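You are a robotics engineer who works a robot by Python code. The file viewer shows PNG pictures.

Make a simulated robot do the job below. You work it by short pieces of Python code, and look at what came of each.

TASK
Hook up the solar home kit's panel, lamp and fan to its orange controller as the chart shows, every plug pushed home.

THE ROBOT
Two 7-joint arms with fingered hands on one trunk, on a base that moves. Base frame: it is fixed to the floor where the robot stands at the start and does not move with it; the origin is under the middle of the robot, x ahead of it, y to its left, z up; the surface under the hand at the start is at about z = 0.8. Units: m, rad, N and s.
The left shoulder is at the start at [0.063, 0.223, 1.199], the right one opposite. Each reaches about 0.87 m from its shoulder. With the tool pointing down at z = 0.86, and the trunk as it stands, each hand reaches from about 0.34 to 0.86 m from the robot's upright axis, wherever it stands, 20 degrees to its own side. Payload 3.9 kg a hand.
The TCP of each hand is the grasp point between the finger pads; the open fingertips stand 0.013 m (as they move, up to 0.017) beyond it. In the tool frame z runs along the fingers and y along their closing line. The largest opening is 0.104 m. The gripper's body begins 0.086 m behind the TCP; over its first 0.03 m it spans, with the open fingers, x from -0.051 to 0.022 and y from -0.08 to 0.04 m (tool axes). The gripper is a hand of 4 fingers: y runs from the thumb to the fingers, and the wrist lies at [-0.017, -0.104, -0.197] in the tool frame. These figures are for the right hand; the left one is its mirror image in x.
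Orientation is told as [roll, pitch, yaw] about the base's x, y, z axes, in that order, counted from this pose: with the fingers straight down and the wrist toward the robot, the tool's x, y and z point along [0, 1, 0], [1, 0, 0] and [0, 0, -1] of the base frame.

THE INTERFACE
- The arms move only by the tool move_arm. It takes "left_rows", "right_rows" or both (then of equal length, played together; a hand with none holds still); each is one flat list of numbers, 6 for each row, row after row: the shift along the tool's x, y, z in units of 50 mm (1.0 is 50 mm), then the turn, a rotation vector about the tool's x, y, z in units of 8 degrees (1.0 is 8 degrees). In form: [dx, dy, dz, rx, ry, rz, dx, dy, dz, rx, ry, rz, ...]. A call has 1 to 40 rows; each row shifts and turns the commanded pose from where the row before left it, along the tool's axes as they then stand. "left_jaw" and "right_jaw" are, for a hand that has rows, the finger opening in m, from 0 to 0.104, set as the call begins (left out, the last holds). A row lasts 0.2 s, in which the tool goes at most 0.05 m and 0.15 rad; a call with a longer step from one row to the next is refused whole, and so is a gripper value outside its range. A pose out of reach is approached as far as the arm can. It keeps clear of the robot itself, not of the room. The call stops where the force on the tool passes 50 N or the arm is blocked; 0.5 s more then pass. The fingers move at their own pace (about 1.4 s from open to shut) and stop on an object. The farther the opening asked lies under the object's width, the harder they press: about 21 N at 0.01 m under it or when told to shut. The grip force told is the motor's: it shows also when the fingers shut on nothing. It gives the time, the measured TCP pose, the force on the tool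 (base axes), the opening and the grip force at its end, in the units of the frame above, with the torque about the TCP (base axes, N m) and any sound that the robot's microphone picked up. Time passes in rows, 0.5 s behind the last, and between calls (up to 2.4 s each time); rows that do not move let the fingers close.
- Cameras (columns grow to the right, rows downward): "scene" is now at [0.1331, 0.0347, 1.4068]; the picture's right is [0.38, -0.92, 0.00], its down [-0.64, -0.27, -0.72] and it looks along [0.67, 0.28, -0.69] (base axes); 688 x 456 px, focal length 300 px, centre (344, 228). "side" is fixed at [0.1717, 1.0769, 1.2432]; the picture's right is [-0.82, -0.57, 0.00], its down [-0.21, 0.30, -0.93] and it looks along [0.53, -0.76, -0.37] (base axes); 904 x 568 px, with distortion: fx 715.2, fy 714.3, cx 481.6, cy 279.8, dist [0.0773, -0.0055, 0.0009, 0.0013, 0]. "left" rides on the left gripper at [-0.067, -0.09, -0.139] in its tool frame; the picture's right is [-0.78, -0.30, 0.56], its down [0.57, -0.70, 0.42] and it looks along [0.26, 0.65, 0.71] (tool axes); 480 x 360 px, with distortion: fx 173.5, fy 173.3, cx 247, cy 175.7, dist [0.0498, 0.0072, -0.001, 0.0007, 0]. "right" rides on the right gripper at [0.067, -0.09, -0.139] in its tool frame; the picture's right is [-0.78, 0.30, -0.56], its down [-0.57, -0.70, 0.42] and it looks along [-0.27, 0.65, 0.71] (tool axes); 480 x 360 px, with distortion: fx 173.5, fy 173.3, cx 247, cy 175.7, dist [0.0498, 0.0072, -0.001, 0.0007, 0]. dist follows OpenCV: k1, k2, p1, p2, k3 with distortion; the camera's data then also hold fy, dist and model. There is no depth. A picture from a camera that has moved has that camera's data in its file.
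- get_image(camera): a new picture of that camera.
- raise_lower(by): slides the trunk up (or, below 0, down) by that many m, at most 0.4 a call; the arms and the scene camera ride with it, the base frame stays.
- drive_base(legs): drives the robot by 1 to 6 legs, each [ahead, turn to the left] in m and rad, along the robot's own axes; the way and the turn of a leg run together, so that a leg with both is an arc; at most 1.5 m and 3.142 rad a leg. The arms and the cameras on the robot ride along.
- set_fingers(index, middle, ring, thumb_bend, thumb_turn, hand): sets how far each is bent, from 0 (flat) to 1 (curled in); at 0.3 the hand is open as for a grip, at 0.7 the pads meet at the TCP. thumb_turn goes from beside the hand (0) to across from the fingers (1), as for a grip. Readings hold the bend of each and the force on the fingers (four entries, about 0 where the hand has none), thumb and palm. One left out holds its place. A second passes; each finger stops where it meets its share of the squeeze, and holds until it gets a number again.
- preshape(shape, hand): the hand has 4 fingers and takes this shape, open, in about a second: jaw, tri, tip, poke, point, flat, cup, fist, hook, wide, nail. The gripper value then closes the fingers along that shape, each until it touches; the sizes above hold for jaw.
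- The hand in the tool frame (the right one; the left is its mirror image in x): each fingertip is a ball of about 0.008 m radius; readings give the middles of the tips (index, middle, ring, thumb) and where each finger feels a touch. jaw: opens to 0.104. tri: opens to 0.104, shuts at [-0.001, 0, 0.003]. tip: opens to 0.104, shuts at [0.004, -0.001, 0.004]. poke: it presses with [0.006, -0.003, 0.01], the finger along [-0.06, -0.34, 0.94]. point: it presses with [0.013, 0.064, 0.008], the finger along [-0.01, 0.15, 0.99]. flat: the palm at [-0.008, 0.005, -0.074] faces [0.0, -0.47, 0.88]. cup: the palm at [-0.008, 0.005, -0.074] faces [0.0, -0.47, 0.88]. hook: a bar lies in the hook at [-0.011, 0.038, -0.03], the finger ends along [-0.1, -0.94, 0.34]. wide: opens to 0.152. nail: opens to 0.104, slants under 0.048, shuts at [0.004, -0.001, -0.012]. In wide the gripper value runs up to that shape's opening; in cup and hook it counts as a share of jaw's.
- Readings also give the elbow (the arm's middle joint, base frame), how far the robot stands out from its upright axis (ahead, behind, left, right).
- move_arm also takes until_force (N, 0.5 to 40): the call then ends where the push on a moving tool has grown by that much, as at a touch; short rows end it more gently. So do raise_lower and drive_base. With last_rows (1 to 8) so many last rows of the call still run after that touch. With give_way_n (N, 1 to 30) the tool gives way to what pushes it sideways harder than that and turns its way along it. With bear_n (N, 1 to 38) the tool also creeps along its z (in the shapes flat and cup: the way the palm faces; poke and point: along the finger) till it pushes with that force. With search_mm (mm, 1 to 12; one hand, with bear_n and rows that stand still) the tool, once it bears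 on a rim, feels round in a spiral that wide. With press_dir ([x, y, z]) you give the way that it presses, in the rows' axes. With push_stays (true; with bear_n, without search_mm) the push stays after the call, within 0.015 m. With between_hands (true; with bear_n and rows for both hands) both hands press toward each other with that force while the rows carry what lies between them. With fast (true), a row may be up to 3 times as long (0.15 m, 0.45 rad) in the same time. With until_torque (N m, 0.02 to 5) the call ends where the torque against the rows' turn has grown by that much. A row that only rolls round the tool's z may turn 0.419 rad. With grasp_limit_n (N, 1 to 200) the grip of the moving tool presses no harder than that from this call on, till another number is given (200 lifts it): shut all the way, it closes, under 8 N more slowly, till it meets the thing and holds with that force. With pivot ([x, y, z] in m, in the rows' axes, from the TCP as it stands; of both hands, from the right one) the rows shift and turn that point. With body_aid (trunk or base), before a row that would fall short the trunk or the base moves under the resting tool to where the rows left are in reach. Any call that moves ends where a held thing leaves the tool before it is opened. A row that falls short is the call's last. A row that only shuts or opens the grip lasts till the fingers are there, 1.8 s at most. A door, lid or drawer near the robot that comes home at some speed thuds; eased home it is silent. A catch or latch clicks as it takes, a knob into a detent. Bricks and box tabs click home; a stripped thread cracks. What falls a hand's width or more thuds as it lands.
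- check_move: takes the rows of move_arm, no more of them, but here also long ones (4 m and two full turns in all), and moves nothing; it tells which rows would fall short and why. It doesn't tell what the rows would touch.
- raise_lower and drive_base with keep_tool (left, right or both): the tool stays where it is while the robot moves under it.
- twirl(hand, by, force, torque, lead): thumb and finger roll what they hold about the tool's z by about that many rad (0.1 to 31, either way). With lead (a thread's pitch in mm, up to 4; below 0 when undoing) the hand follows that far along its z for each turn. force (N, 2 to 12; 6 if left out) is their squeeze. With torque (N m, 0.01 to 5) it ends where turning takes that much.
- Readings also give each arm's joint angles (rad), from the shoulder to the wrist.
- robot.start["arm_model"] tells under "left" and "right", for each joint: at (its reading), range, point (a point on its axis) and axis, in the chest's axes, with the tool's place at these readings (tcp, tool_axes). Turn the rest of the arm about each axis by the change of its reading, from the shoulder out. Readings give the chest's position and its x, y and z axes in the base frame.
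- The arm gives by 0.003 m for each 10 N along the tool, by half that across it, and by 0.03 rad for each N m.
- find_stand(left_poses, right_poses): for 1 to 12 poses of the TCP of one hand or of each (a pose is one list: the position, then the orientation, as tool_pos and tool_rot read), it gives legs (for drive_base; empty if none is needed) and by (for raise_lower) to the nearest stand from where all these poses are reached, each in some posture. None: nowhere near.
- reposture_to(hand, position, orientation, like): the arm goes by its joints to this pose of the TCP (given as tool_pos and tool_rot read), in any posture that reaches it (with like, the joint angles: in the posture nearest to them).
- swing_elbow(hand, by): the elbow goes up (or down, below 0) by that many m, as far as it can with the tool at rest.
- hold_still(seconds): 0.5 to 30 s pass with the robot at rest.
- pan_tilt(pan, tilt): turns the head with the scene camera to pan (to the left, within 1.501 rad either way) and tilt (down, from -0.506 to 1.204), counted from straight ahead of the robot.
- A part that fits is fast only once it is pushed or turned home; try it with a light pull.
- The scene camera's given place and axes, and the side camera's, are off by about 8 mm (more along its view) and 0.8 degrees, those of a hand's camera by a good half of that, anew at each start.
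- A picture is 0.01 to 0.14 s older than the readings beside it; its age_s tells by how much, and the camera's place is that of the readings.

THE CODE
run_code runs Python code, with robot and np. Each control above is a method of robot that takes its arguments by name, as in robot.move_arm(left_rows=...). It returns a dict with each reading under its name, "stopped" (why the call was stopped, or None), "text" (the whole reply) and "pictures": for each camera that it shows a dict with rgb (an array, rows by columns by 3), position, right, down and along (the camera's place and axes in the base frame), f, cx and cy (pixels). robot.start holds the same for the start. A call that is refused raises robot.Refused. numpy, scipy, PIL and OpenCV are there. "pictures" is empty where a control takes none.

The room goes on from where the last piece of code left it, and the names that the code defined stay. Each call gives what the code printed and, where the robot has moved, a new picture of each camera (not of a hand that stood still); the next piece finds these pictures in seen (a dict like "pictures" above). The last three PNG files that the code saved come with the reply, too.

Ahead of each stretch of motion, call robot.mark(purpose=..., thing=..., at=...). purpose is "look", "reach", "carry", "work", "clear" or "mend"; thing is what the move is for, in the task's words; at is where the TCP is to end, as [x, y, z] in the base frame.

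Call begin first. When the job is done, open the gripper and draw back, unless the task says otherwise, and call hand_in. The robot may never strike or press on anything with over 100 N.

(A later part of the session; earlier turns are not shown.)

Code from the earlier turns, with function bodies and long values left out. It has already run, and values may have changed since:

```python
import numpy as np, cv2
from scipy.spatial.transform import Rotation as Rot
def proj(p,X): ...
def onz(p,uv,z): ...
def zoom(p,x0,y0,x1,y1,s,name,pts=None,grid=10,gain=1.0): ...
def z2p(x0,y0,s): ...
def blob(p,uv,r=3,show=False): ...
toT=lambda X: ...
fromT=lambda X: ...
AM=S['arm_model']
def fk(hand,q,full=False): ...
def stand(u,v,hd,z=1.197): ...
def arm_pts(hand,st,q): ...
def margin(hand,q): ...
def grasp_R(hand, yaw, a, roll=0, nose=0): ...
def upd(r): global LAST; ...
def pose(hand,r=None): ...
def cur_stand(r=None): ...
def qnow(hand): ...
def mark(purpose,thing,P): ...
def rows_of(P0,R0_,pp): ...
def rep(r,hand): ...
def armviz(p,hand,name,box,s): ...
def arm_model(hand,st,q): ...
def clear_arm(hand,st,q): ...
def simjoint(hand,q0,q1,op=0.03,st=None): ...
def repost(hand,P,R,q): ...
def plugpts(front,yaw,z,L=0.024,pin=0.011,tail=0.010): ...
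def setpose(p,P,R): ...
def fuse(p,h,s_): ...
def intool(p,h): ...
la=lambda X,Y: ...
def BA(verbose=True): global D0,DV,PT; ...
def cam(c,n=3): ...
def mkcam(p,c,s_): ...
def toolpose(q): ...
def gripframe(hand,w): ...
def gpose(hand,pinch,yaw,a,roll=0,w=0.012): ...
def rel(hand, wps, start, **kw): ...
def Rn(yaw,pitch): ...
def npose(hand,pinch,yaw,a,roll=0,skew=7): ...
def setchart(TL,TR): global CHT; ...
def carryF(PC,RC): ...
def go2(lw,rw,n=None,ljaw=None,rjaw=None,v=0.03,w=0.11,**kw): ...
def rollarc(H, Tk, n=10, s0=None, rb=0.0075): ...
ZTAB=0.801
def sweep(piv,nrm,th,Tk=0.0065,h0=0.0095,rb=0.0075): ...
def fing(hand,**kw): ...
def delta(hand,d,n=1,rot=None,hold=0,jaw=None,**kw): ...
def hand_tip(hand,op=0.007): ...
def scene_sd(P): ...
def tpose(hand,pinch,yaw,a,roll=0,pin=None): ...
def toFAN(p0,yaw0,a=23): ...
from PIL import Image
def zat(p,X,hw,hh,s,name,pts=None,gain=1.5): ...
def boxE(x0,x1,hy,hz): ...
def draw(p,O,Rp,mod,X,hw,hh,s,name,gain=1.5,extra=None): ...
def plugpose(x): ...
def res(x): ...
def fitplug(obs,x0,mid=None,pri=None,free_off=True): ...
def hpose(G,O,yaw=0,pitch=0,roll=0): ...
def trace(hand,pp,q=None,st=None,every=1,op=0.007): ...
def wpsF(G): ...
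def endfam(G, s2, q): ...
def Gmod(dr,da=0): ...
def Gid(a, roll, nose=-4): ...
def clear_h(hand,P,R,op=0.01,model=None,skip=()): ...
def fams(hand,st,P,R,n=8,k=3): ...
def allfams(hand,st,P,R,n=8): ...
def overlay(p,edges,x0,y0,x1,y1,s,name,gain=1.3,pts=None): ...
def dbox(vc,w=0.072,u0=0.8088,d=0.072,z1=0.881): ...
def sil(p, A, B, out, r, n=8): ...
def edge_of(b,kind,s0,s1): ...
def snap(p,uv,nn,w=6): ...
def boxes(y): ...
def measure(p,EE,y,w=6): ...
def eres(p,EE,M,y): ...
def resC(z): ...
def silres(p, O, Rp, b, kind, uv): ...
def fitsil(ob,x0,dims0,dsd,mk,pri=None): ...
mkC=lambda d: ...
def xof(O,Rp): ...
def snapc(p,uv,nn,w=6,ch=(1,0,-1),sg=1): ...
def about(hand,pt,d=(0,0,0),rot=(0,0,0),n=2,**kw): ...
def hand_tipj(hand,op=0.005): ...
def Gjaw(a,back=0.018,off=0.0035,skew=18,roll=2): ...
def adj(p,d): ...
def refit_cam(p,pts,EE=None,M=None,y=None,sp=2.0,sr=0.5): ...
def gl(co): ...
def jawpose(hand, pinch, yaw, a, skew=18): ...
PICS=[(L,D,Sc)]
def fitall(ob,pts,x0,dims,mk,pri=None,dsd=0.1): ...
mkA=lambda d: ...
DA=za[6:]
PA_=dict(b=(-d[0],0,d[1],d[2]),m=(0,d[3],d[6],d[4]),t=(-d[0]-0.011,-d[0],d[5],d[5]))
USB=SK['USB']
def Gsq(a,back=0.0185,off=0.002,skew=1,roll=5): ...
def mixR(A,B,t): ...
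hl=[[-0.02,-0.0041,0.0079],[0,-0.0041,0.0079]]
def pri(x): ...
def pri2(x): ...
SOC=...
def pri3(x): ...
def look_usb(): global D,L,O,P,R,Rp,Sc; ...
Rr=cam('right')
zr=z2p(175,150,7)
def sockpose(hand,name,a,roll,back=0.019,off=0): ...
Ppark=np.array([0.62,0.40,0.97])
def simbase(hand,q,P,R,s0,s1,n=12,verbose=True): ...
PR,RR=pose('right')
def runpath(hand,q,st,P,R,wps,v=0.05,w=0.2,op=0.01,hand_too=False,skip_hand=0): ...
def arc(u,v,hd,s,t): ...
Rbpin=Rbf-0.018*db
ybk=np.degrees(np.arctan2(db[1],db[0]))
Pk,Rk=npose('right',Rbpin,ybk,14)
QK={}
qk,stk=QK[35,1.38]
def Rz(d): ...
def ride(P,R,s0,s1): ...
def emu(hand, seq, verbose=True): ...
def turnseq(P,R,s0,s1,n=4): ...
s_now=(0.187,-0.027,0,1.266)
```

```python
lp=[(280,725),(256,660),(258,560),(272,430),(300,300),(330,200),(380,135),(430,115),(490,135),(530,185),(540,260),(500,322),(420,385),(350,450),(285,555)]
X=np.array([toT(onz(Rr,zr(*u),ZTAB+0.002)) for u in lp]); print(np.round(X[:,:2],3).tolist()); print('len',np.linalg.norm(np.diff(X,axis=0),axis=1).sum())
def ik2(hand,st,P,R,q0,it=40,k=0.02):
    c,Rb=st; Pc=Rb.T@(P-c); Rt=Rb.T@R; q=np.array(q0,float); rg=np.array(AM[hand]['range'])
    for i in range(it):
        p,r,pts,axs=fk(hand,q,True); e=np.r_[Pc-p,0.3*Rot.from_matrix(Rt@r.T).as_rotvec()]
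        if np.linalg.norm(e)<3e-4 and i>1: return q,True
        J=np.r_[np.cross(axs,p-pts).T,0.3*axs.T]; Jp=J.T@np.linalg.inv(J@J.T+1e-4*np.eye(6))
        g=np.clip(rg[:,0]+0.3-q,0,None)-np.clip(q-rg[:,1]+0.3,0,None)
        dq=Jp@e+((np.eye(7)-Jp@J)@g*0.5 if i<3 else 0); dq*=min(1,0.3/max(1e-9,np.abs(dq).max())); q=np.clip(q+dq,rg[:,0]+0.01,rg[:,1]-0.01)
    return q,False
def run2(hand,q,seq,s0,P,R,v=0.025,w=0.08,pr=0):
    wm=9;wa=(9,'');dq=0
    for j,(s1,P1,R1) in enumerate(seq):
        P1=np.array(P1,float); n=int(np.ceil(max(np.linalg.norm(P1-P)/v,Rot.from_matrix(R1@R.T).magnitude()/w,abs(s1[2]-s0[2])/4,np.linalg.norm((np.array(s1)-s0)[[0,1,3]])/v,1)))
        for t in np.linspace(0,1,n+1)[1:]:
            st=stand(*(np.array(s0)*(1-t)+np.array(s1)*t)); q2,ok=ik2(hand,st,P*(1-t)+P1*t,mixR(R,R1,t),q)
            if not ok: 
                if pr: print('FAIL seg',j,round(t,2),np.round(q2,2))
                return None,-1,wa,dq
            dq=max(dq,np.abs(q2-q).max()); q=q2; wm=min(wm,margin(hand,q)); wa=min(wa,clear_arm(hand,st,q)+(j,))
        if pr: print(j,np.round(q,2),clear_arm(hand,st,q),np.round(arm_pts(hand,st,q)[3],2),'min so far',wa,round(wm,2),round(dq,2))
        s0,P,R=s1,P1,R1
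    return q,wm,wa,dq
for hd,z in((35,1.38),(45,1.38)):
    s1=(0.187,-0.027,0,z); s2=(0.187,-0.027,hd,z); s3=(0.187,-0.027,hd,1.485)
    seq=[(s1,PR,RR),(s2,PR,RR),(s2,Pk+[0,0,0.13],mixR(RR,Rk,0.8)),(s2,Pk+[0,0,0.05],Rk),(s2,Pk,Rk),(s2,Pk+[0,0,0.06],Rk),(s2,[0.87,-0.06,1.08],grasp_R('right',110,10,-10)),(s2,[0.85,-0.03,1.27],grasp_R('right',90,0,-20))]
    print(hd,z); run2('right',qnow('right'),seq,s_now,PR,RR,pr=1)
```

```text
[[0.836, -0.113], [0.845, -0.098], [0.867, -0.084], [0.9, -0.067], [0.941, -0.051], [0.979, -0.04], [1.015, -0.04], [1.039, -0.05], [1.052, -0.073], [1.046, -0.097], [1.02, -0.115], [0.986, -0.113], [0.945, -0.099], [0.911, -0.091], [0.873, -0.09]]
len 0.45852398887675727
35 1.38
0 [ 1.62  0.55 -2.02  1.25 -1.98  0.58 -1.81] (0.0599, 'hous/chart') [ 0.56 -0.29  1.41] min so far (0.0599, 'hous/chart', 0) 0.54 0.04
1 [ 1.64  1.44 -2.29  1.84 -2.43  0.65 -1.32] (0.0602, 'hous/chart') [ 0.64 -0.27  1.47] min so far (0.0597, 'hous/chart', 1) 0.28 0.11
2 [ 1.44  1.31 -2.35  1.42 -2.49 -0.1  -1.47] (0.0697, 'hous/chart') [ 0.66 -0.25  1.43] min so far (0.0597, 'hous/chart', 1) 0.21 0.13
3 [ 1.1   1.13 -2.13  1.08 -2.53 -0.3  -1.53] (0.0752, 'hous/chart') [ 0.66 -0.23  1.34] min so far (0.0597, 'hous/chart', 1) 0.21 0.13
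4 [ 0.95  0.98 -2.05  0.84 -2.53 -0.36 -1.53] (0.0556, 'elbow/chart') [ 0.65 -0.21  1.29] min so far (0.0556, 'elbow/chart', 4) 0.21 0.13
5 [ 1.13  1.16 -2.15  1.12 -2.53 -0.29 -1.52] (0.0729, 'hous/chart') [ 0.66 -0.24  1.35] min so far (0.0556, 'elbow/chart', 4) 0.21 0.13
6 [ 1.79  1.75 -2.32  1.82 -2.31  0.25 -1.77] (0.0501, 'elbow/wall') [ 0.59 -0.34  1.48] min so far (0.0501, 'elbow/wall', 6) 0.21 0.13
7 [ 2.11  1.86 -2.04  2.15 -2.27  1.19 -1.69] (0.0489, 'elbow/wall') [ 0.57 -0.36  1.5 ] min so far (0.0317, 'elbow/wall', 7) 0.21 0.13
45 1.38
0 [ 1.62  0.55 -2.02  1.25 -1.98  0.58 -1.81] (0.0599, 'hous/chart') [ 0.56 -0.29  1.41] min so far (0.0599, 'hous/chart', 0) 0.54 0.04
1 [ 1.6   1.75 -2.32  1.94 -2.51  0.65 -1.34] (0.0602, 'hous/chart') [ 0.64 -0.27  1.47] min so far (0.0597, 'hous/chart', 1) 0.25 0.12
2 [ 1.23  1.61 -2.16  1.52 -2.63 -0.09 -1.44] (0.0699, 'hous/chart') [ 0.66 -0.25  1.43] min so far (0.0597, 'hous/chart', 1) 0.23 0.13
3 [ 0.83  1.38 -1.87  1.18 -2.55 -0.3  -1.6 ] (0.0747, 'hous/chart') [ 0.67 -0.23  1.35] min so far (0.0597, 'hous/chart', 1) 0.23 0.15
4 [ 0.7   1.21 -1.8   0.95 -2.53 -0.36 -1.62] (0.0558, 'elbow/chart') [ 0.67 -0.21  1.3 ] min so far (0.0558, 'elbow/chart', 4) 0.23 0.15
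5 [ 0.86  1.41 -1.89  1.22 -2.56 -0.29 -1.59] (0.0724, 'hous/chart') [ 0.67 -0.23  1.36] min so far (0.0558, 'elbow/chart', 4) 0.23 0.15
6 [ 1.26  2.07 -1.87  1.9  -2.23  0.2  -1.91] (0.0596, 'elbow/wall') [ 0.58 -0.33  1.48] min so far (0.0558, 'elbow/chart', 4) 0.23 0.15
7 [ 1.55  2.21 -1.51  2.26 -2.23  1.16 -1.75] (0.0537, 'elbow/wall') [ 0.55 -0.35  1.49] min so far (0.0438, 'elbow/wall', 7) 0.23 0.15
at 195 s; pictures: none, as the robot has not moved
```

```python
hd,z=45,1.38
s1=(0.187,-0.027,0,z); s2=(0.187,-0.027,hd,z); s3=(0.187,-0.027,hd,1.485)
Ptop=np.array([0.80,-0.035,1.27]); Rtop=grasp_R('right',90,0,-20)
seqA=[(s1,PR,RR),(s2,PR,RR),(s2,Pk+[0,0,0.13],mixR(RR,Rk,0.8)),(s2,Pk+[0,0,0.05],Rk),(s2,Pk,Rk),(s2,Pk+[0,0,0.06],Rk),(s2,[0.86,-0.06,1.08],grasp_R('right',110,10,-10)),(s2,Ptop,Rtop)]
qt,*_=run2('right',qnow('right'),seqA,s_now,PR,RR); print(np.round(qt,2),_)
for h4,ahead in((80,0.25),(88,0.28),(88,0.18)):
    s4=(0.187+ahead*np.cos(np.radians(h4)),-0.027+ahead*np.sin(np.radians(h4)),h4,1.485)
    P4,R4=ride(Ptop,Rtop,s2,s4); print('=====',np.round(s4,3),P4)
    for zf in(1.485,1.36):
        s5=s4[:3]+(zf,)
        PL,RL=sockpose('right','LAMP',14,0,off=0.025)
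        seqB=[(s4,[0.68,0.58,1.30],grasp_R('right',115,5,-10)),(s4,[0.69,0.45,1.14],grasp_R('right',70,10,0)),(s4,[0.72,0.30,1.0],grasp_R('right',30,14,0)),(s5,[0.72,0.30,1.0],grasp_R('right',30,14,0)),(s5,PL,RL),(s5,PL+[0.03,0,0],RL)]
        run2('right',qt,seqB,s4,P4,R4,pr=1)
```

```text
[ 1.25  2.32 -1.19  2.42 -2.15  1.16 -1.64] [0.08941845707048346, (0.042, 'elbow/wall', 7), np.float64(0.14924295059496817)]
===== [ 0.23   0.219 80.     1.485] [0.7371 0.5643 1.375 ]
0 [ 1.18  2.01 -1.22  2.4  -2.17  1.36 -1.3 ] (0.2281, 'elbow/chart') [0.73 0.21 1.6 ] min so far (0.186, 'elbow/chart', 0) 0.09 0.09
1 [ 0.87  1.85 -1.47  2.37 -2.28  1.45 -0.36] (0.2244, 'upper/chart') [0.75 0.24 1.56] min so far (0.186, 'elbow/chart', 0) 0.08 0.09
2 [ 0.56  1.61 -1.66  2.04 -2.29  1.26  0.34] (0.1997, 'hous/chart') [0.75 0.26 1.48] min so far (0.186, 'elbow/chart', 0) 0.08 0.09
3 [ 0.56  1.61 -1.66  2.04 -2.29  1.26  0.34] (0.1997, 'hous/chart') [0.75 0.26 1.48] min so far (0.186, 'elbow/chart', 0) 0.08 0.09
4 [ 0.22  1.24 -1.63  1.22 -1.79  0.8   0.3 ] (0.0721, 'hous/lamp') [0.73 0.25 1.37] min so far (0.0721, 'hous/lamp', 4) 0.08 0.12
5 [ 0.21  1.24 -1.61  1.13 -1.71  0.78  0.18] (0.0562, 'hous/lamp') [0.73 0.25 1.37] min so far (0.0562, 'hous/lamp', 5) 0.08 0.12
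0 [ 1.18  2.01 -1.22  2.4  -2.17  1.36 -1.3 ] (0.2281, 'elbow/chart') [0.73 0.21 1.6 ] min so far (0.186, 'elbow/chart', 0) 0.09 0.09
1 [ 0.87  1.85 -1.47  2.37 -2.28  1.45 -0.36] (0.2244, 'upper/chart') [0.75 0.24 1.56] min so far (0.186, 'elbow/chart', 0) 0.08 0.09
2 [ 0.56  1.61 -1.66  2.04 -2.29  1.26  0.34] (0.1997, 'hous/chart') [0.75 0.26 1.48] min so far (0.186, 'elbow/chart', 0) 0.08 0.09
3 [ 0.68  2.06 -1.58  2.38 -2.14  1.33  0.16] (0.1677, 'elbow/chart') [0.73 0.2  1.47] min so far (0.1677, 'elbow/chart', 3) 0.08 0.1
4 [ 0.43  1.66 -1.79  1.72 -1.83  0.85  0.4 ] (0.0751, 'hous/lamp') [0.75 0.24 1.36] min so far (0.0751, 'hous/lamp', 4) 0.08 0.1
5 [ 0.42  1.67 -1.79  1.64 -1.75  0.83  0.28] (0.059, 'hous/lamp') [0.75 0.24 1.37] min so far (0.059, 'hous/lamp', 5) 0.08 0.1
===== [ 0.197  0.253 88.     1.485] [0.6505 0.665  1.375 ]
0 [ 1.16  2.5  -1.39  2.5  -2.15  1.07 -1.4 ] (0.2477, 'elbow/chart') [0.64 0.19 1.63] min so far (0.2387, 'elbow/chart', 0) 0.02 0.05
FAIL seg 1 0.09 [ 1.13  2.49 -1.42  2.5  -2.19  1.1  -1.3 ]
0 [ 1.16  2.5  -1.39  2.5  -2.15  1.07 -1.4 ] (0.2477, 'elbow/chart') [0.64 0.19 1.63] min so far (0.2387, 'elbow/chart', 0) 0.02 0.05
FAIL seg 1 0.09 [ 1.13  2.49 -1.42  2.5  -2.19  1.1  -1.3 ]
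===== [ 0.193  0.153 88.     1.485] [0.6471 0.5651 1.375 ]
0 [ 1.15  2.09 -1.29  2.21 -2.16  1.24 -1.38] (0.1979, 'elbow/chart') [0.68 0.19 1.6 ] min so far (0.1979, 'elbow/chart', 0) 0.13 0.06
1 [ 0.93  1.94 -1.56  2.19 -2.2   1.32 -0.46] (0.1916, 'elbow/chart') [0.7  0.23 1.57] min so far (0.1905, 'elbow/chart', 1) 0.13 0.09
2 [ 0.64  1.67 -1.76  1.89 -2.13  1.13  0.25] (0.1978, 'elbow/chart') [0.71 0.26 1.5 ] min so far (0.1905, 'elbow/chart', 1) 0.13 0.1
3 [ 0.64  1.67 -1.76  1.89 -2.13  1.13  0.25] (0.1978, 'elbow/chart') [0.71 0.26 1.5 ] min so far (0.1905, 'elbow/chart', 1) 0.13 0.1
4 [ 0.23  1.23 -1.72  1.06 -1.47  0.74  0.11] (0.0675, 'hous/lamp') [0.68 0.25 1.37] min so far (0.0675, 'hous/lamp', 4) 0.13 0.12
5 [ 0.2   1.22 -1.68  0.95 -1.39  0.75 -0.03] (0.0521, 'hous/lamp') [0.68 0.25 1.36] min so far (0.0521, 'hous/lamp', 5) 0.13 0.12
0 [ 1.15  2.09 -1.29  2.21 -2.16  1.24 -1.38] (0.1979, 'elbow/chart') [0.68 0.19 1.6 ] min so far (0.1979, 'elbow/chart', 0) 0.13 0.06
1 [ 0.93  1.94 -1.56  2.19 -2.2   1.32 -0.46] (0.1916, 'elbow/chart') [0.7  0.23 1.57] min so far (0.1905, 'elbow/chart', 1) 0.13 0.09
2 [ 0.64  1.67 -1.76  1.89 -2.13  1.13  0.25] (0.1978, 'elbow/chart') [0.71 0.26 1.5 ] min so far (0.1905, 'elbow/chart', 1) 0.13 0.1
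3 [ 0.76  2.11 -1.68  2.22 -2.02  1.25  0.04] (0.1422, 'elbow/chart') [0.68 0.19 1.48] min so far (0.1422, 'elbow/chart', 3) 0.13 0.1
4 [ 0.49  1.66 -1.92  1.58 -1.56  0.77  0.22] (0.0699, 'hous/lamp') [0.71 0.25 1.37] min so far (0.0699, 'hous/lamp', 4) 0.13 0.1
5 [ 0.47  1.66 -1.91  1.48 -1.48  0.76  0.1 ] (0.0542, 'hous/lamp') [0.71 0.24 1.37] min so far (0.0542, 'hous/lamp', 5) 0.13 0.1
at 195 s; pictures: none, as the robot has not moved
```

```python
P,R=pose('left')
mark('clear','white lead\'s USB plug',Ppark)
r=fing('left',index=0.645,thumb_bend=0.645); rep(r,'left')
L=cam('left'); zoom(L,230,170,310,235,12,'a.png',gain=1.5);
```

```text
tips [-0.0075, 0.0166, 0.0039] [-0.0068, -0.0185, 0.0032] bend [0.64, 1.0, 1.0, 0.64, 0.96] open 0.0188 ff [0.0, 0.0, 0.0, 0.0, 0.0, 0.0] touch None grip 0.0 None
t 195.8 stopped None left P [0.7772 0.3779 0.8467] F [ 1.2 -0.9  0.4] M [-0.04 -0.03  0.02] open 0.0188 grip 0.0 q [0.346, 0.834, -0.175, 0.941, 1.822, -1.258, 1.597] elbow [0.377 0.398 1.096] ff [0.0, 0.0, 0.0, 0.0, 0.0, 0.0]
   ['left_mean force: [1.53, 0.45, -0.45]', 'right_mean force: [-0.24, -0.12, -0.24]']
at 196 s; pictures: scene, left, side, a.png
```

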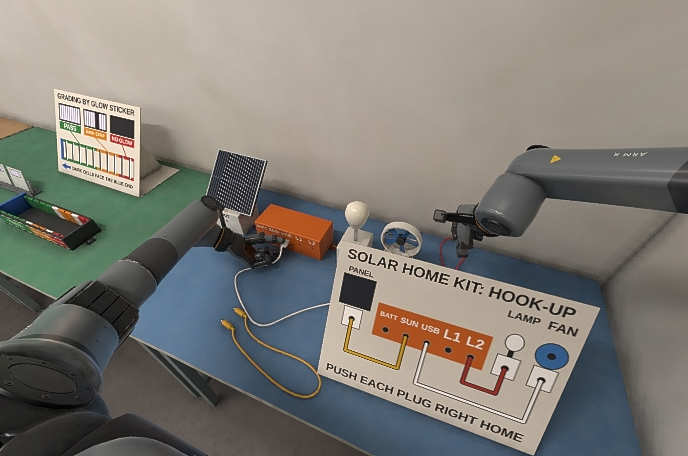

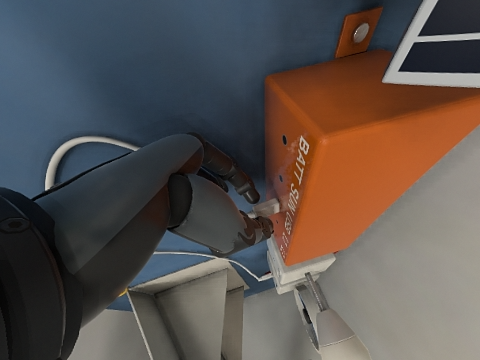

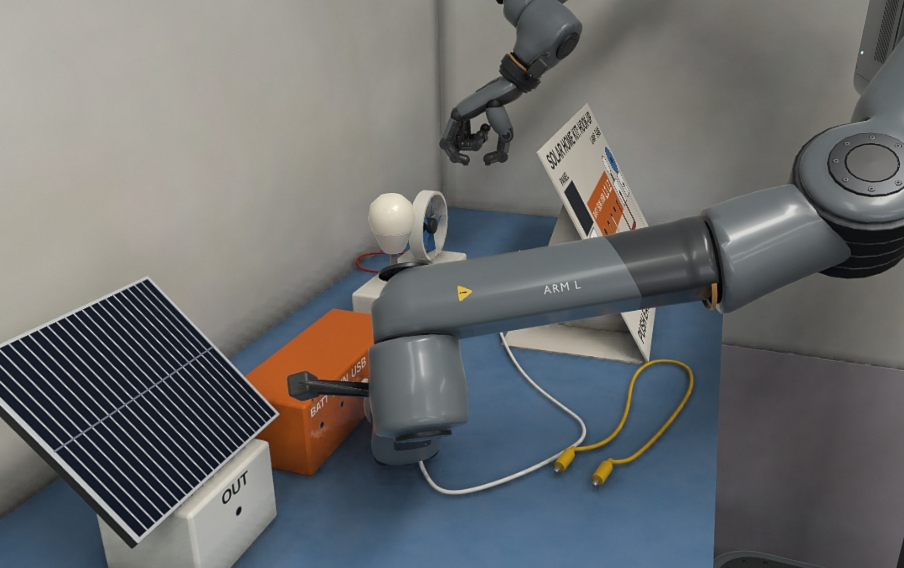

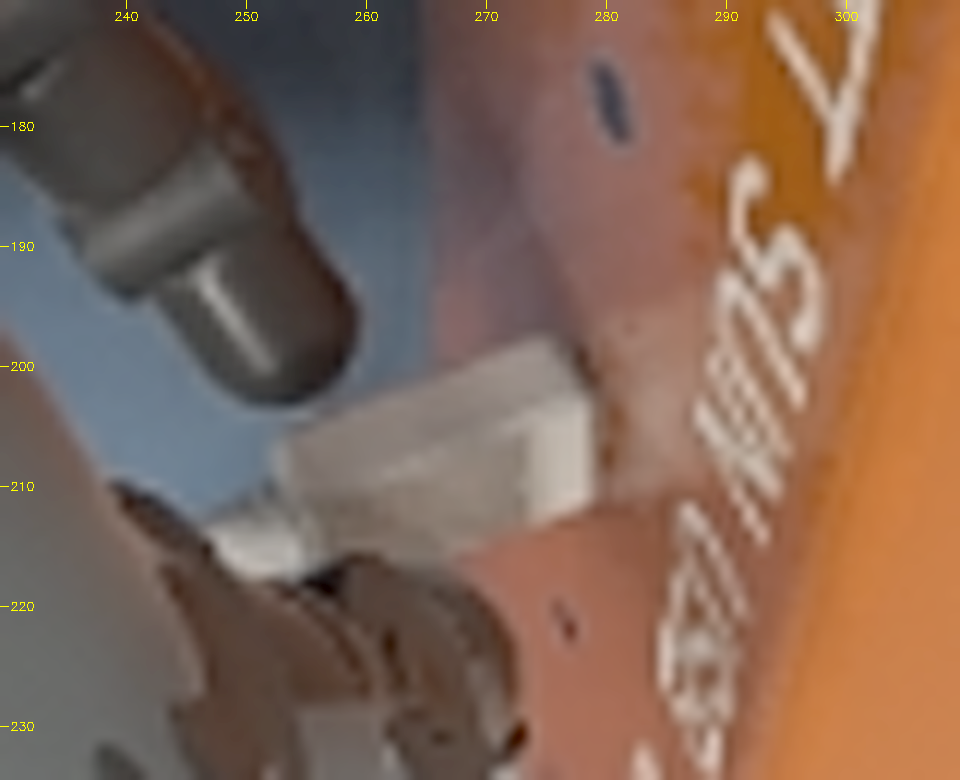

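```python
Lp=PICS[-2][0]; Lq=PICS[-1][0]
ims=[]
for p in(Lp,Lq,L):
    uv=proj(p,fromT(USB)); x0=int(uv[0])-14;y0=int(uv[1])-34
    ims.append(zoom(p,x0,y0,x0+26,y0+54,16,None,gain=1.6)); print(x0,y0,uv,[ (k,np.round(proj(p,fromT(SOC[k])),1),np.round(blob(p,proj(p,fromT(SOC[k])),r=5 if k=='BATT' else 3),1)) for k in('BATT','SUN','L1')])
Image.fromarray(np.hstack(ims)).save('a.png')
```

```text
259 174 [273.8783 208.3669] [('BATT', array([276.8, 147.7]), array([274.9, 146.8])), ('SUN', array([275.1, 184.2]), array([273. , 183.8])), ('L1', array([273.4, 225.5]), array([271.9, 224.6]))]
261 171 [275.9144 205.1127] [('BATT', array([280.7, 142.7]), array([279.7, 141.7])), ('SUN', array([277.9, 180.2]), array([276.9, 179.3])), ('L1', array([274.9, 222.8]), array([274.5, 221.8]))]
265 170 [279.1159 204.0227] [('BATT', array([285.7, 140.6]), array([284.1, 139.6])), ('SUN', array([281.8, 178.8]), array([280.4, 178.1])), ('L1', array([277.6, 221.9]), array([276.7, 221.5]))]
at 196 s; pictures: a.png
```

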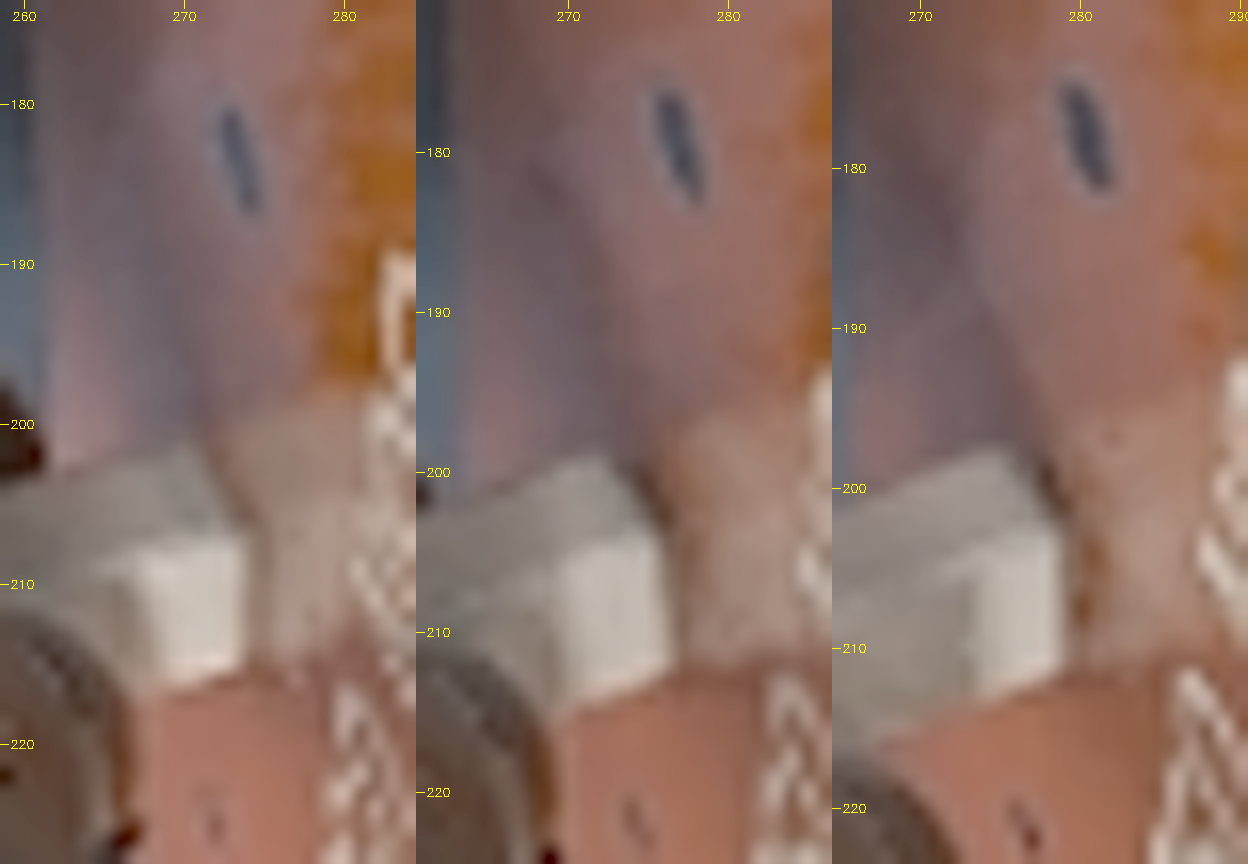

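```python
def gapfit(p,uvs,z2,socks):
    q=refit_cam(p,socks)
    ob=[(q,'b',k,z2(*u),1) for k,u in uvs]
    x0=np.r_[USB*1000,0,0,-90]
    return fitall(ob,[],x0,DA,mkA,lambda x:[(x[1]-x0[1])/0.4*0.3,(x[2]-x0[2])/0.4*0.3,x[3]/3*0.3,x[4]/3*0.3,(x[5]+90)/2*0.3]),q
for i,p in enumerate((Lp,Lq,L)):
    so=[(SOC[k],blob(p,proj(p,fromT(SOC[k]))-[1.3,0.8],r=6 if k=='BATT' else 4 if k=='SUN' else 2),0.25) for k in('BATT','SUN','L1')]; print([np.round(s[1],2) for s in so])
    z2=[z2p(259,174,16),z2p(261-26,171,16),z2p(265-52,170,16)][i]
    uvs=[[('+-*',(246,570)),('+-*',(245,650)),('+*+',(212,470)),('+*+',(233,512)),('*++',(80,473)),('*++',(180,446)),('*--',(150,698)),('*--',(230,675))],
         [('+-*',(667,570)),('+-*',(673,650)),('+*+',(627,475)),('+*+',(652,515)),('*++',(500,490)),('*++',(590,455)),('*--',(570,708)),('*--',(655,677))],
         [('+-*',(1063,570)),('+-*',(1063,650)),('+*+',(1030,472)),('+*+',(1050,510)),('*++',(880,487)),('*++',(990,450)),('*--',(920,728)),('*--',(1040,683))]][i]
    zz,q=gapfit(p,uvs,z2,so)
```

```text
[array([274.93, 146.8 ]), array([270.68, 184.42]), array([271.86, 224.67])]
cam adj [ 1.74 -0.93 -1.48 -0.63 -0.1   0.24] rms 2.72
[810.3 376.6 846.2   1.1  -0.7 -89.   25.8   4.4   8.3   9.8   6.    3.2   2.3] 
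sd [0.2 0.4 0.2 1.5 2.  1.4] 
res [-0.   0.  -0.1  0.1 -0.  -0.2 -0.1  0.  -0.  -0.1 -0.1  0.   0.   0.   0.  -0.2  0.3  0.1 -0.1  0.2]
[array([279.66, 141.65]), array([276.81, 179.3 ]), array([274.32, 222.01])]
cam adj [ 0.38 -0.24  0.6  -0.11 -0.06  0.  ] rms 0.24
[808.7 376.3 846.5   3.9  -3.5 -88.4  25.8   4.4   8.3   9.8   6.    3.2   2.3] 
sd [0.2 0.4 0.3 1.5 2.  1.4] 
res [-0.1  0.1 -0.1  0.1 -0.3 -0.2 -0.1  0.1  0.  -0.2 -0.1  0.   0.   0.   0.  -0.3  0.6  0.4 -0.4  0.2]
[array([284.11, 139.59]), array([280.29, 177.96]), array([276.73, 221.55])]
cam adj [ 0.7  -0.71  0.73  0.06 -0.1   0.05] rms 0.31
[808.5 376.4 846.4   1.9  -2.9 -89.5  25.8   4.4   8.3   9.8   6.    3.2   2.3] 
sd [0.2 0.4 0.3 1.6 1.8 1.4] 
res [-0.2  0.   0.1  0.1 -0.1 -0.2  0.1  0.   0.  -0.1 -0.   0.   0.   0.   0.  -0.3  0.5  0.2 -0.3  0.1]
at 196 s; pictures: none, as the robot has not moved
```

```python
P,R=pose('left')
mark('work','white lead\'s USB plug',P+[0.002,0,0])
r=fing('left',index=0.76,thumb_bend=0.76); rep(r,'left')
```

```text
tips [-0.008, 0.0127, 0.0042] [-0.0065, -0.0069, 0.0018] bend [0.68, 1.0, 1.0, 0.72, 0.98] open 0.0052 ff [10.1, 0.0, 0.1, 0.0, 12.0, 0.0] touch [[-0.0072, 0.0081, 0.0035], None, None, [-0.0065, -0.0007, 0.003]] grip 10.5 None
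t 196.9 stopped None left P [0.7778 0.3756 0.8459] F [-0.6  0.1  2.5] M [ 0.04 -0.03 -0.02] open 0.0052 grip 10.5 q [0.347, 0.834, -0.175, 0.941, 1.822, -1.258, 1.595] elbow [0.378 0.4   1.094] ff [10.1, 0.0, 0.1, 0.0, 12.0, 0.0]
   ['left_mean force: [-0.13, -0.07, 0.99]', 'left_touch: [[-0.0072, 0.0081, 0.0035], -, -, [-0.0065, -0.0007, 0.003]]', 'right_mean force: [-0.13, 0.31, -0.11]']
at 197 s; pictures: scene, left, side
```

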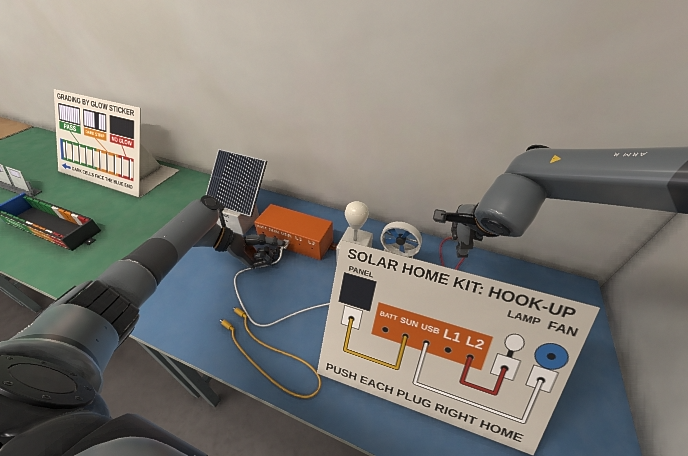

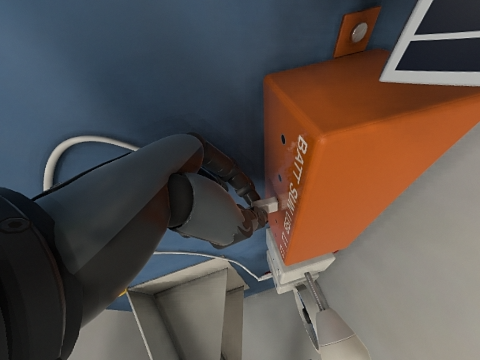

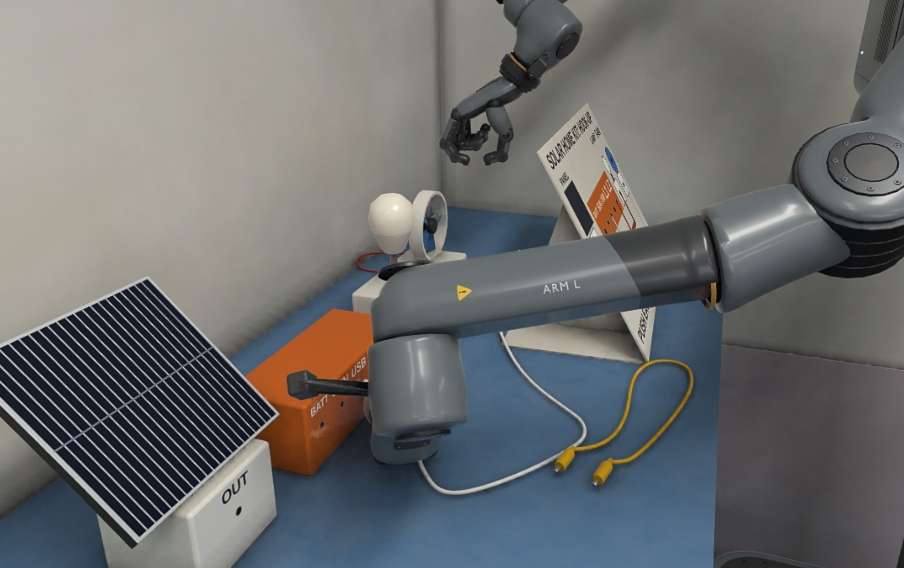

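```python
P,R=pose('left')
pp=[(P+[0,0,0.0014*min(i,2)],R) for i in range(1,7)]
r=upd(robot.move_arm(left_rows=rows_of(P,R,pp),bear_n=8,press_dir=[float(x) for x in R.T@[1,0,0]])); rep(r,'left')
L=cam('left'); uv=proj(L,fromT(USB)); x0=int(uv[0])-30;y0=int(uv[1])-34; zoom(L,x0,y0,x0+44,y0+54,16,'a.png',gain=1.6); print(x0,y0,r['left_fingertips'])
```

```text
t 198.3 stopped None left P [0.7801 0.3776 0.8475] F [-6.5  0.6  0.7] M [-0.01  0.01  0.  ] open 0.0051 grip 11.5 q [0.363, 0.831, -0.178, 0.922, 1.817, -1.267, 1.597] elbow [0.38  0.397 1.095] ff [11.1, 0.0, 0.1, 0.0, 12.2, 0.1]
   ['left_mean force: [-6.14, -1.82, 0.5]', 'left_touch: [[-0.0085, 0.0084, 0.0022], -, -, [-0.0069, 0.0002, 0.0017]]', 'right_mean force: [-0.14, 0.16, 0.03]', "left joints allow a turn about the tool's z of: [1.745, -0.175]"]
246 169 [[-0.008, 0.0127, 0.0042], [0.0111, -0.0026, -0.0572], [0.0295, -0.0056, -0.0634], [-0.0074, -0.0062, 0.0024]]
at 198 s; pictures: scene, side, a.png
```

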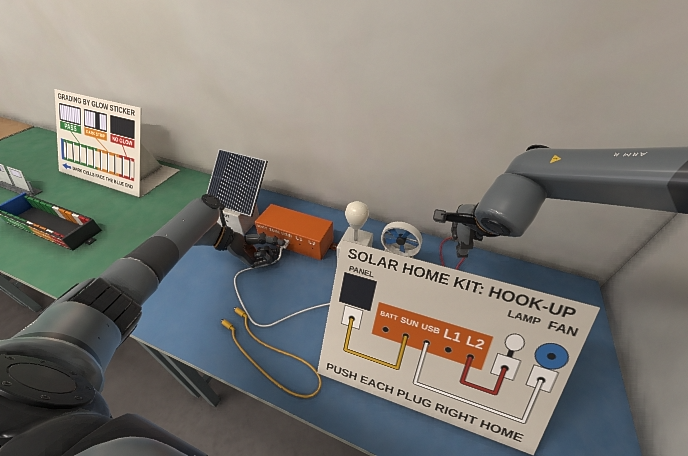

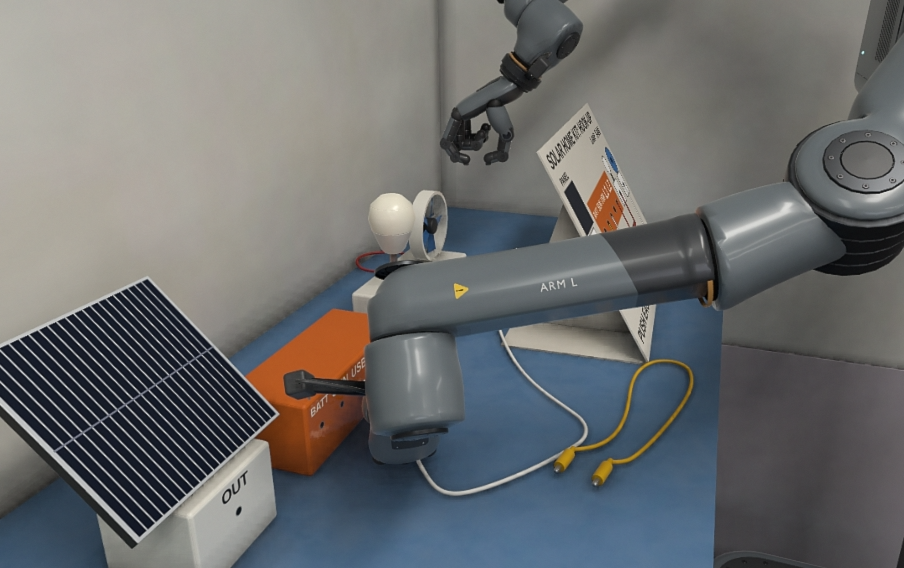

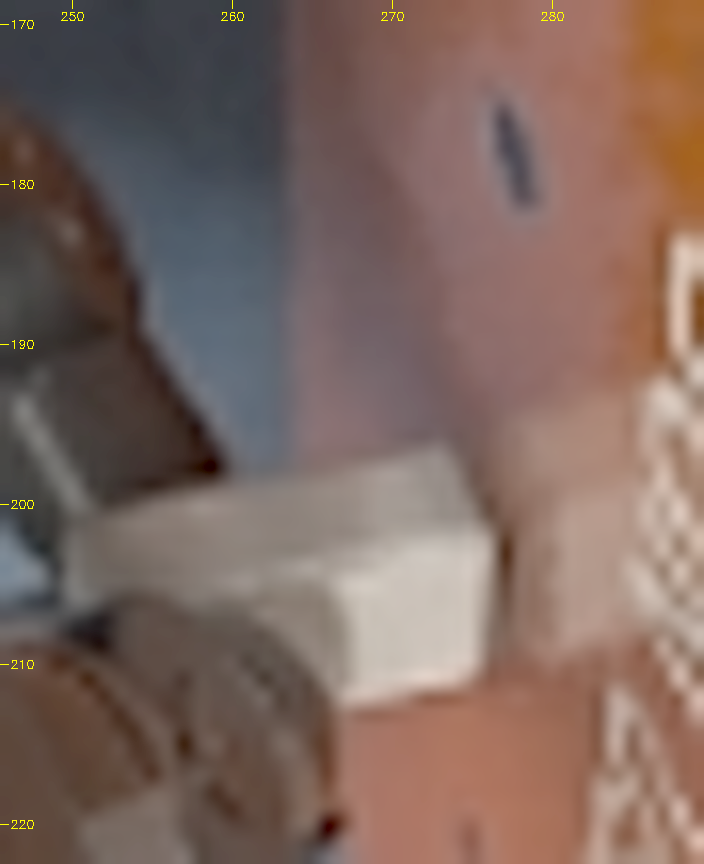

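```python
z2=z2p(246,169,16)
so=[(SOC['BATT'],blob(L,proj(L,fromT(SOC['BATT']))-[1.3,0.8],r=6),0.25),(SOC['SUN'],z2(515,157),0.25),(SOC['L1'],blob(L,z2(470,848),r=2),0.3)]; print(so)
q=refit_cam(L,so)
uvs=[('+-*',(494,560)),('+-*',(485,660)),('+*+',(462,470)),('+*+',(482,510)),('*++',(150,494)),('*++',(290,472)),('*++',(420,448)),('*--',(360,710)),('*--',(455,690)),('-*+',(62,570))]
Sc=cam('scene'); zs=zat(Sc,USB-[0.015,0,0],11,11,36,'b.png',gain=1.3)
ob=[(q,'b',k,z2(*u),1) for k,u in uvs]; x0=np.r_[USB*1000,0,0,-90]
zz=fitall(ob,[(q,hl,z2(250,580),0.5),(q,hl,z2(450,533),0.5)],x0,DA,mkA,lambda x:[(x[1]-x0[1])/0.5*0.3,(x[2]-x0[2])/0.5*0.3,x[3]/6*0.3,x[4]/6*0.3,(x[5]+90)/3*0.3])
draw(q,*plugpose(zz[:6]),PA_,USB-[0.01,0,0],24,18,20,'a.png');
```

```text
[(array([0.8098, 0.4567, 0.8458]), (np.float64(280.4748410535876), np.float64(140.3367847411444)), 0.25), (array([0.8096, 0.4169, 0.8458]), (277.6875, 178.3125), 0.25), (array([0.8093, 0.3366, 0.8458]), (np.float64(274.8967334035827), np.float64(221.2281348788198)), 0.3)]
cam adj [ 0.5  -0.15  0.43 -0.09 -0.06  0.04] rms 0.13
b.png z2p (273, 232, 36)
[808.3 376.8 845.7  -1.5   4.4 -93.2  25.8   4.4   8.3   9.8   6.    3.2   2.3] 
sd [0.2 0.4 0.3 1.8 1.8 1.5] 
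res [ 0.2  0.1 -0.3  0.   0.1 -0.2 -0.3 -0.  -0.1  0.1  0.  -0.1 -0.1  0.   0.   0.   0.  -0.3 -0.5 -0.  -0.  -0.1  0.2 -0.3]
a.png z2p (242, 188, 20)
at 198 s; pictures: b.png, a.png
```

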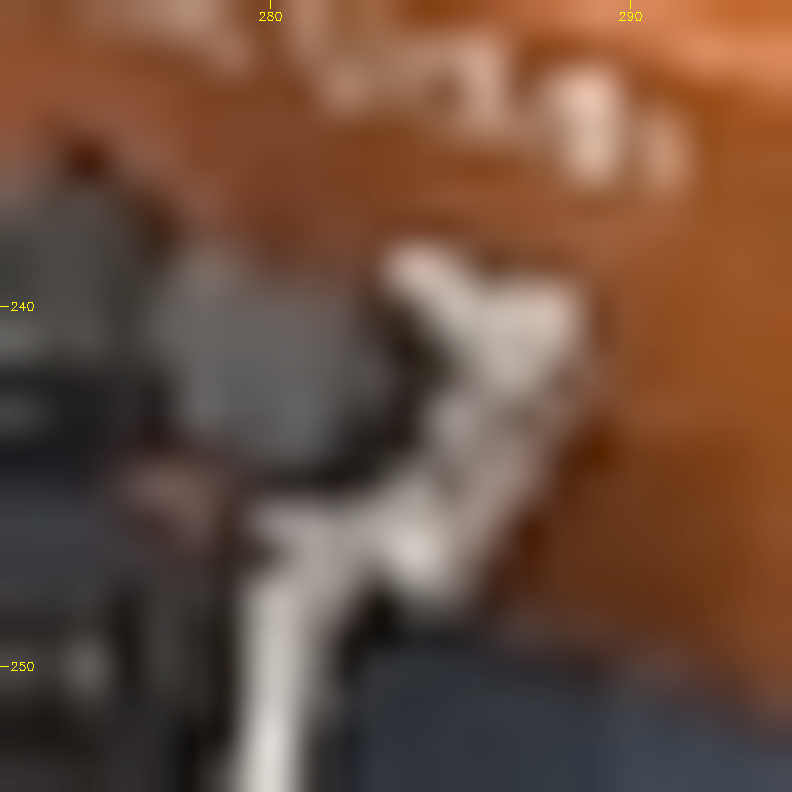

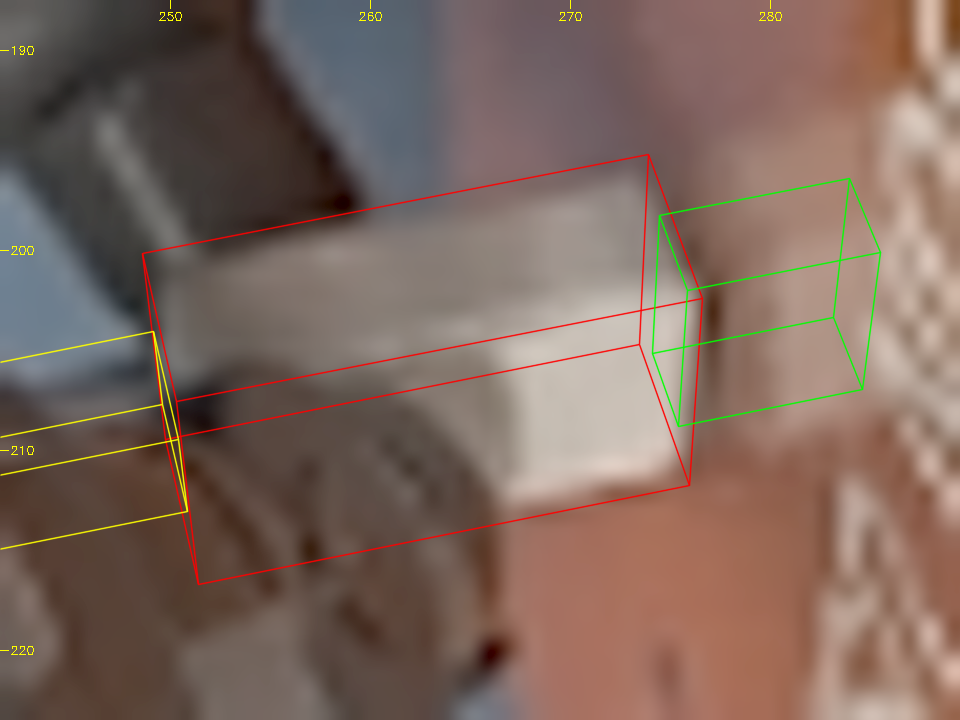

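```python
P,R=pose('left')
pp=[(P+[0,-0.0002*min(i,2),0.001*min(i,2)],R) for i in range(1,7)]
r=upd(robot.move_arm(left_rows=rows_of(P,R,pp),bear_n=9.5,press_dir=[float(x) for x in R.T@[1,0,0]])); rep(r,'left')
L=cam('left'); uv=proj(L,fromT(USB)); x0=int(uv[0])-30;y0=int(uv[1])-34; zoom(L,x0,y0,x0+44,y0+58,16,'a.png',gain=1.6); print(x0,y0,r['left_fingertips'])
```

```text
t 199.7 stopped None left P [0.7809 0.3786 0.8487] F [-7.9  1.1 -0.5] M [ 0.01  0.04 -0.02] open 0.005 grip 12.1 q [0.367, 0.833, -0.178, 0.918, 1.815, -1.271, 1.6] elbow [0.382 0.398 1.094] ff [11.7, 0.1, 0.1, 0.0, 11.6, 0.1]
   ['left_mean force: [-8.16, -1.86, -0.63]', 'left_touch: [[-0.0084, 0.0091, 0.0019], -, -, [-0.0075, -0.0005, 0.0026]]', 'right_mean force: [-0.06, -0.17, 0.18]', "left joints allow a turn about the tool's z of: [1.745, -0.175]"]
244 169 [[-0.0079, 0.0144, 0.003], [0.0111, -0.0026, -0.0572], [0.0295, -0.0056, -0.0634], [-0.0055, -0.0057, 0.002]]
at 200 s; pictures: scene, side, a.png
```

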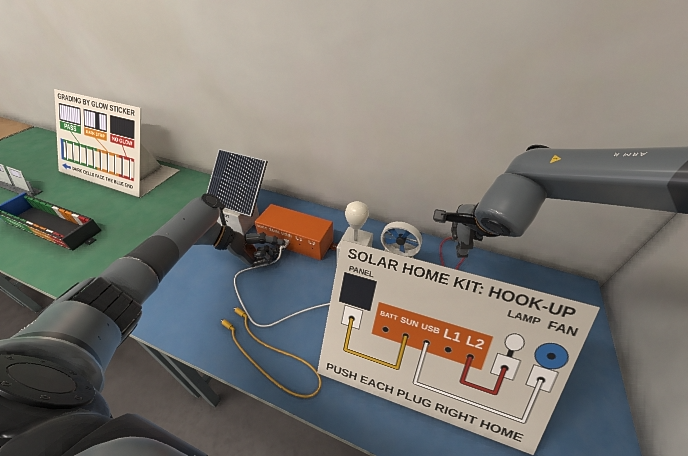

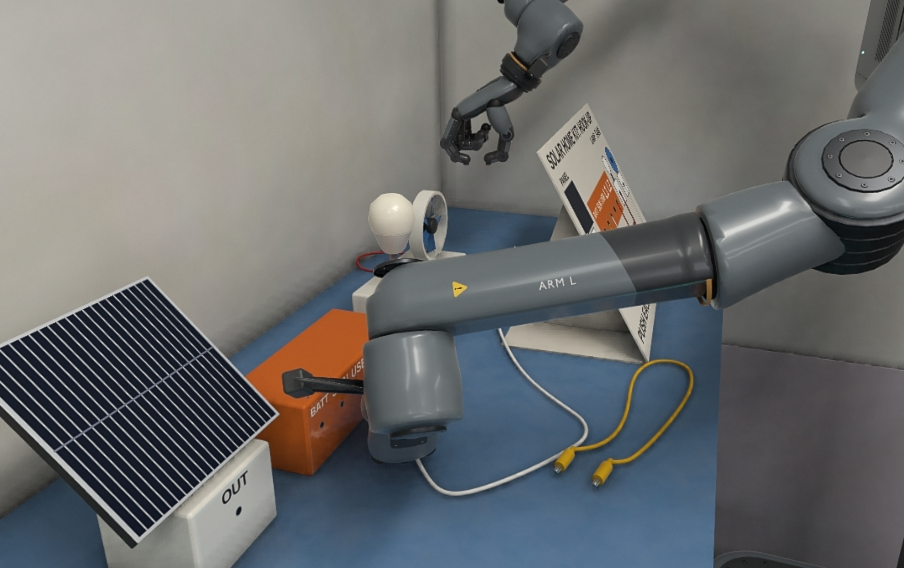

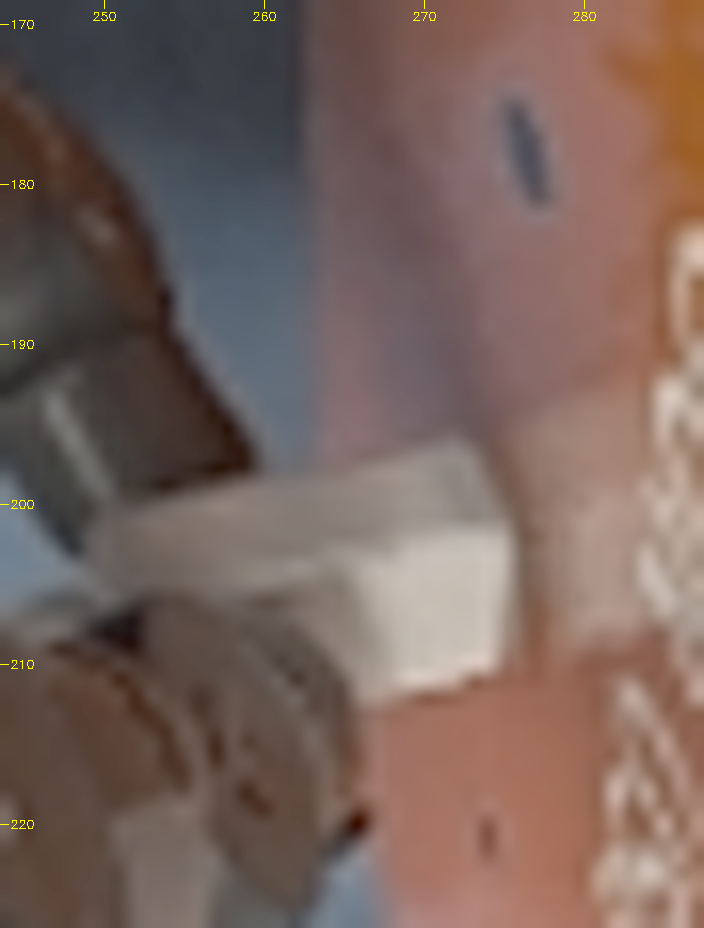

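```python
z2=z2p(244,169,16)
so=[(SOC['BATT'],blob(L,proj(L,fromT(SOC['BATT']))-[1.3,0.8],r=6),0.25),(SOC['SUN'],z2(527,153),0.25),(SOC['L1'],z2(489,838),0.3)]; print(so)
q=refit_cam(L,so)
uvs=[('+-*',(517,560)),('+-*',(506,655)),('+*+',(482,462)),('+*+',(503,505)),('*++',(170,495)),('*++',(300,472)),('*++',(440,441)),('*--',(380,704)),('*--',(475,681))]
ob=[(q,'b',k,z2(*u),1) for k,u in uvs]; x0=np.r_[USB*1000,0,0,-90]
prr=lambda x:[(x[1]-x0[1])/0.5*0.3,(x[2]-x0[2])/0.5*0.3,x[3]/6*0.3,x[4]/6*0.3,(x[5]+90)/3*0.3]
zz=fitall(ob,[(q,hl,z2(280,575),0.5),(q,hl,z2(470,528),0.5)],x0,DA,mkA,prr)
# the picture at 14.6 N again, with the SUN socket picked by hand
z2=z2p(259,174,16); q=refit_cam(Lp,[(SOC['BATT'],(274.93,146.8),0.25),(SOC['SUN'],z2(240,160),0.25),(SOC['L1'],z2(215,828),0.3)])
uvs=[('+-*',(246,570)),('+-*',(245,650)),('+*+',(212,470)),('+*+',(233,512)),('*++',(80,473)),('*++',(180,446)),('*--',(150,698)),('*--',(230,675))]
zz=fitall([(q,'b',k,z2(*u),1) for k,u in uvs],[],x0,DA,mkA,prr)
```

```text
[(array([0.8098, 0.4567, 0.8458]), (np.float64(278.89273686855995), np.float64(140.27893440562954)), 0.25), (array([0.8096, 0.4169, 0.8458]), (276.4375, 178.0625), 0.25), (array([0.8093, 0.3366, 0.8458]), (274.0625, 220.875), 0.3)]
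cam adj [ 0.02 -0.25  0.04 -0.07 -0.    0.03] rms 0.1
[808.7 376.8 845.6  -1.6   2.4 -92.7  25.8   4.4   8.3   9.8   6.    3.2   2.3] 
sd [0.2 0.4 0.3 1.9 1.8 1.5] 
res [ 0.3  0.  -0.3 -0.   0.1 -0.3 -0.2 -0.  -0.1  0.  -0.1 -0.1  0.   0.   0.   0.  -0.4 -0.5 -0.  -0.1 -0.1  0.1 -0.3]
cam adj [ 0.6  -0.7   0.63  0.   -0.08  0.24] rms 0.26
[809.4 376.6 846.    1.2  -0.3 -88.4  25.8   4.4   8.3   9.8   6.    3.2   2.3] 
sd [0.2 0.5 0.3 1.8 2.6 1.7] 
res [-0.   0.  -0.1  0.1  0.  -0.2 -0.1  0.  -0.  -0.1 -0.   0.   0.   0.   0.  -0.1  0.2  0.1 -0.   0.2]
at 200 s; pictures: none, as the robot has not moved
```

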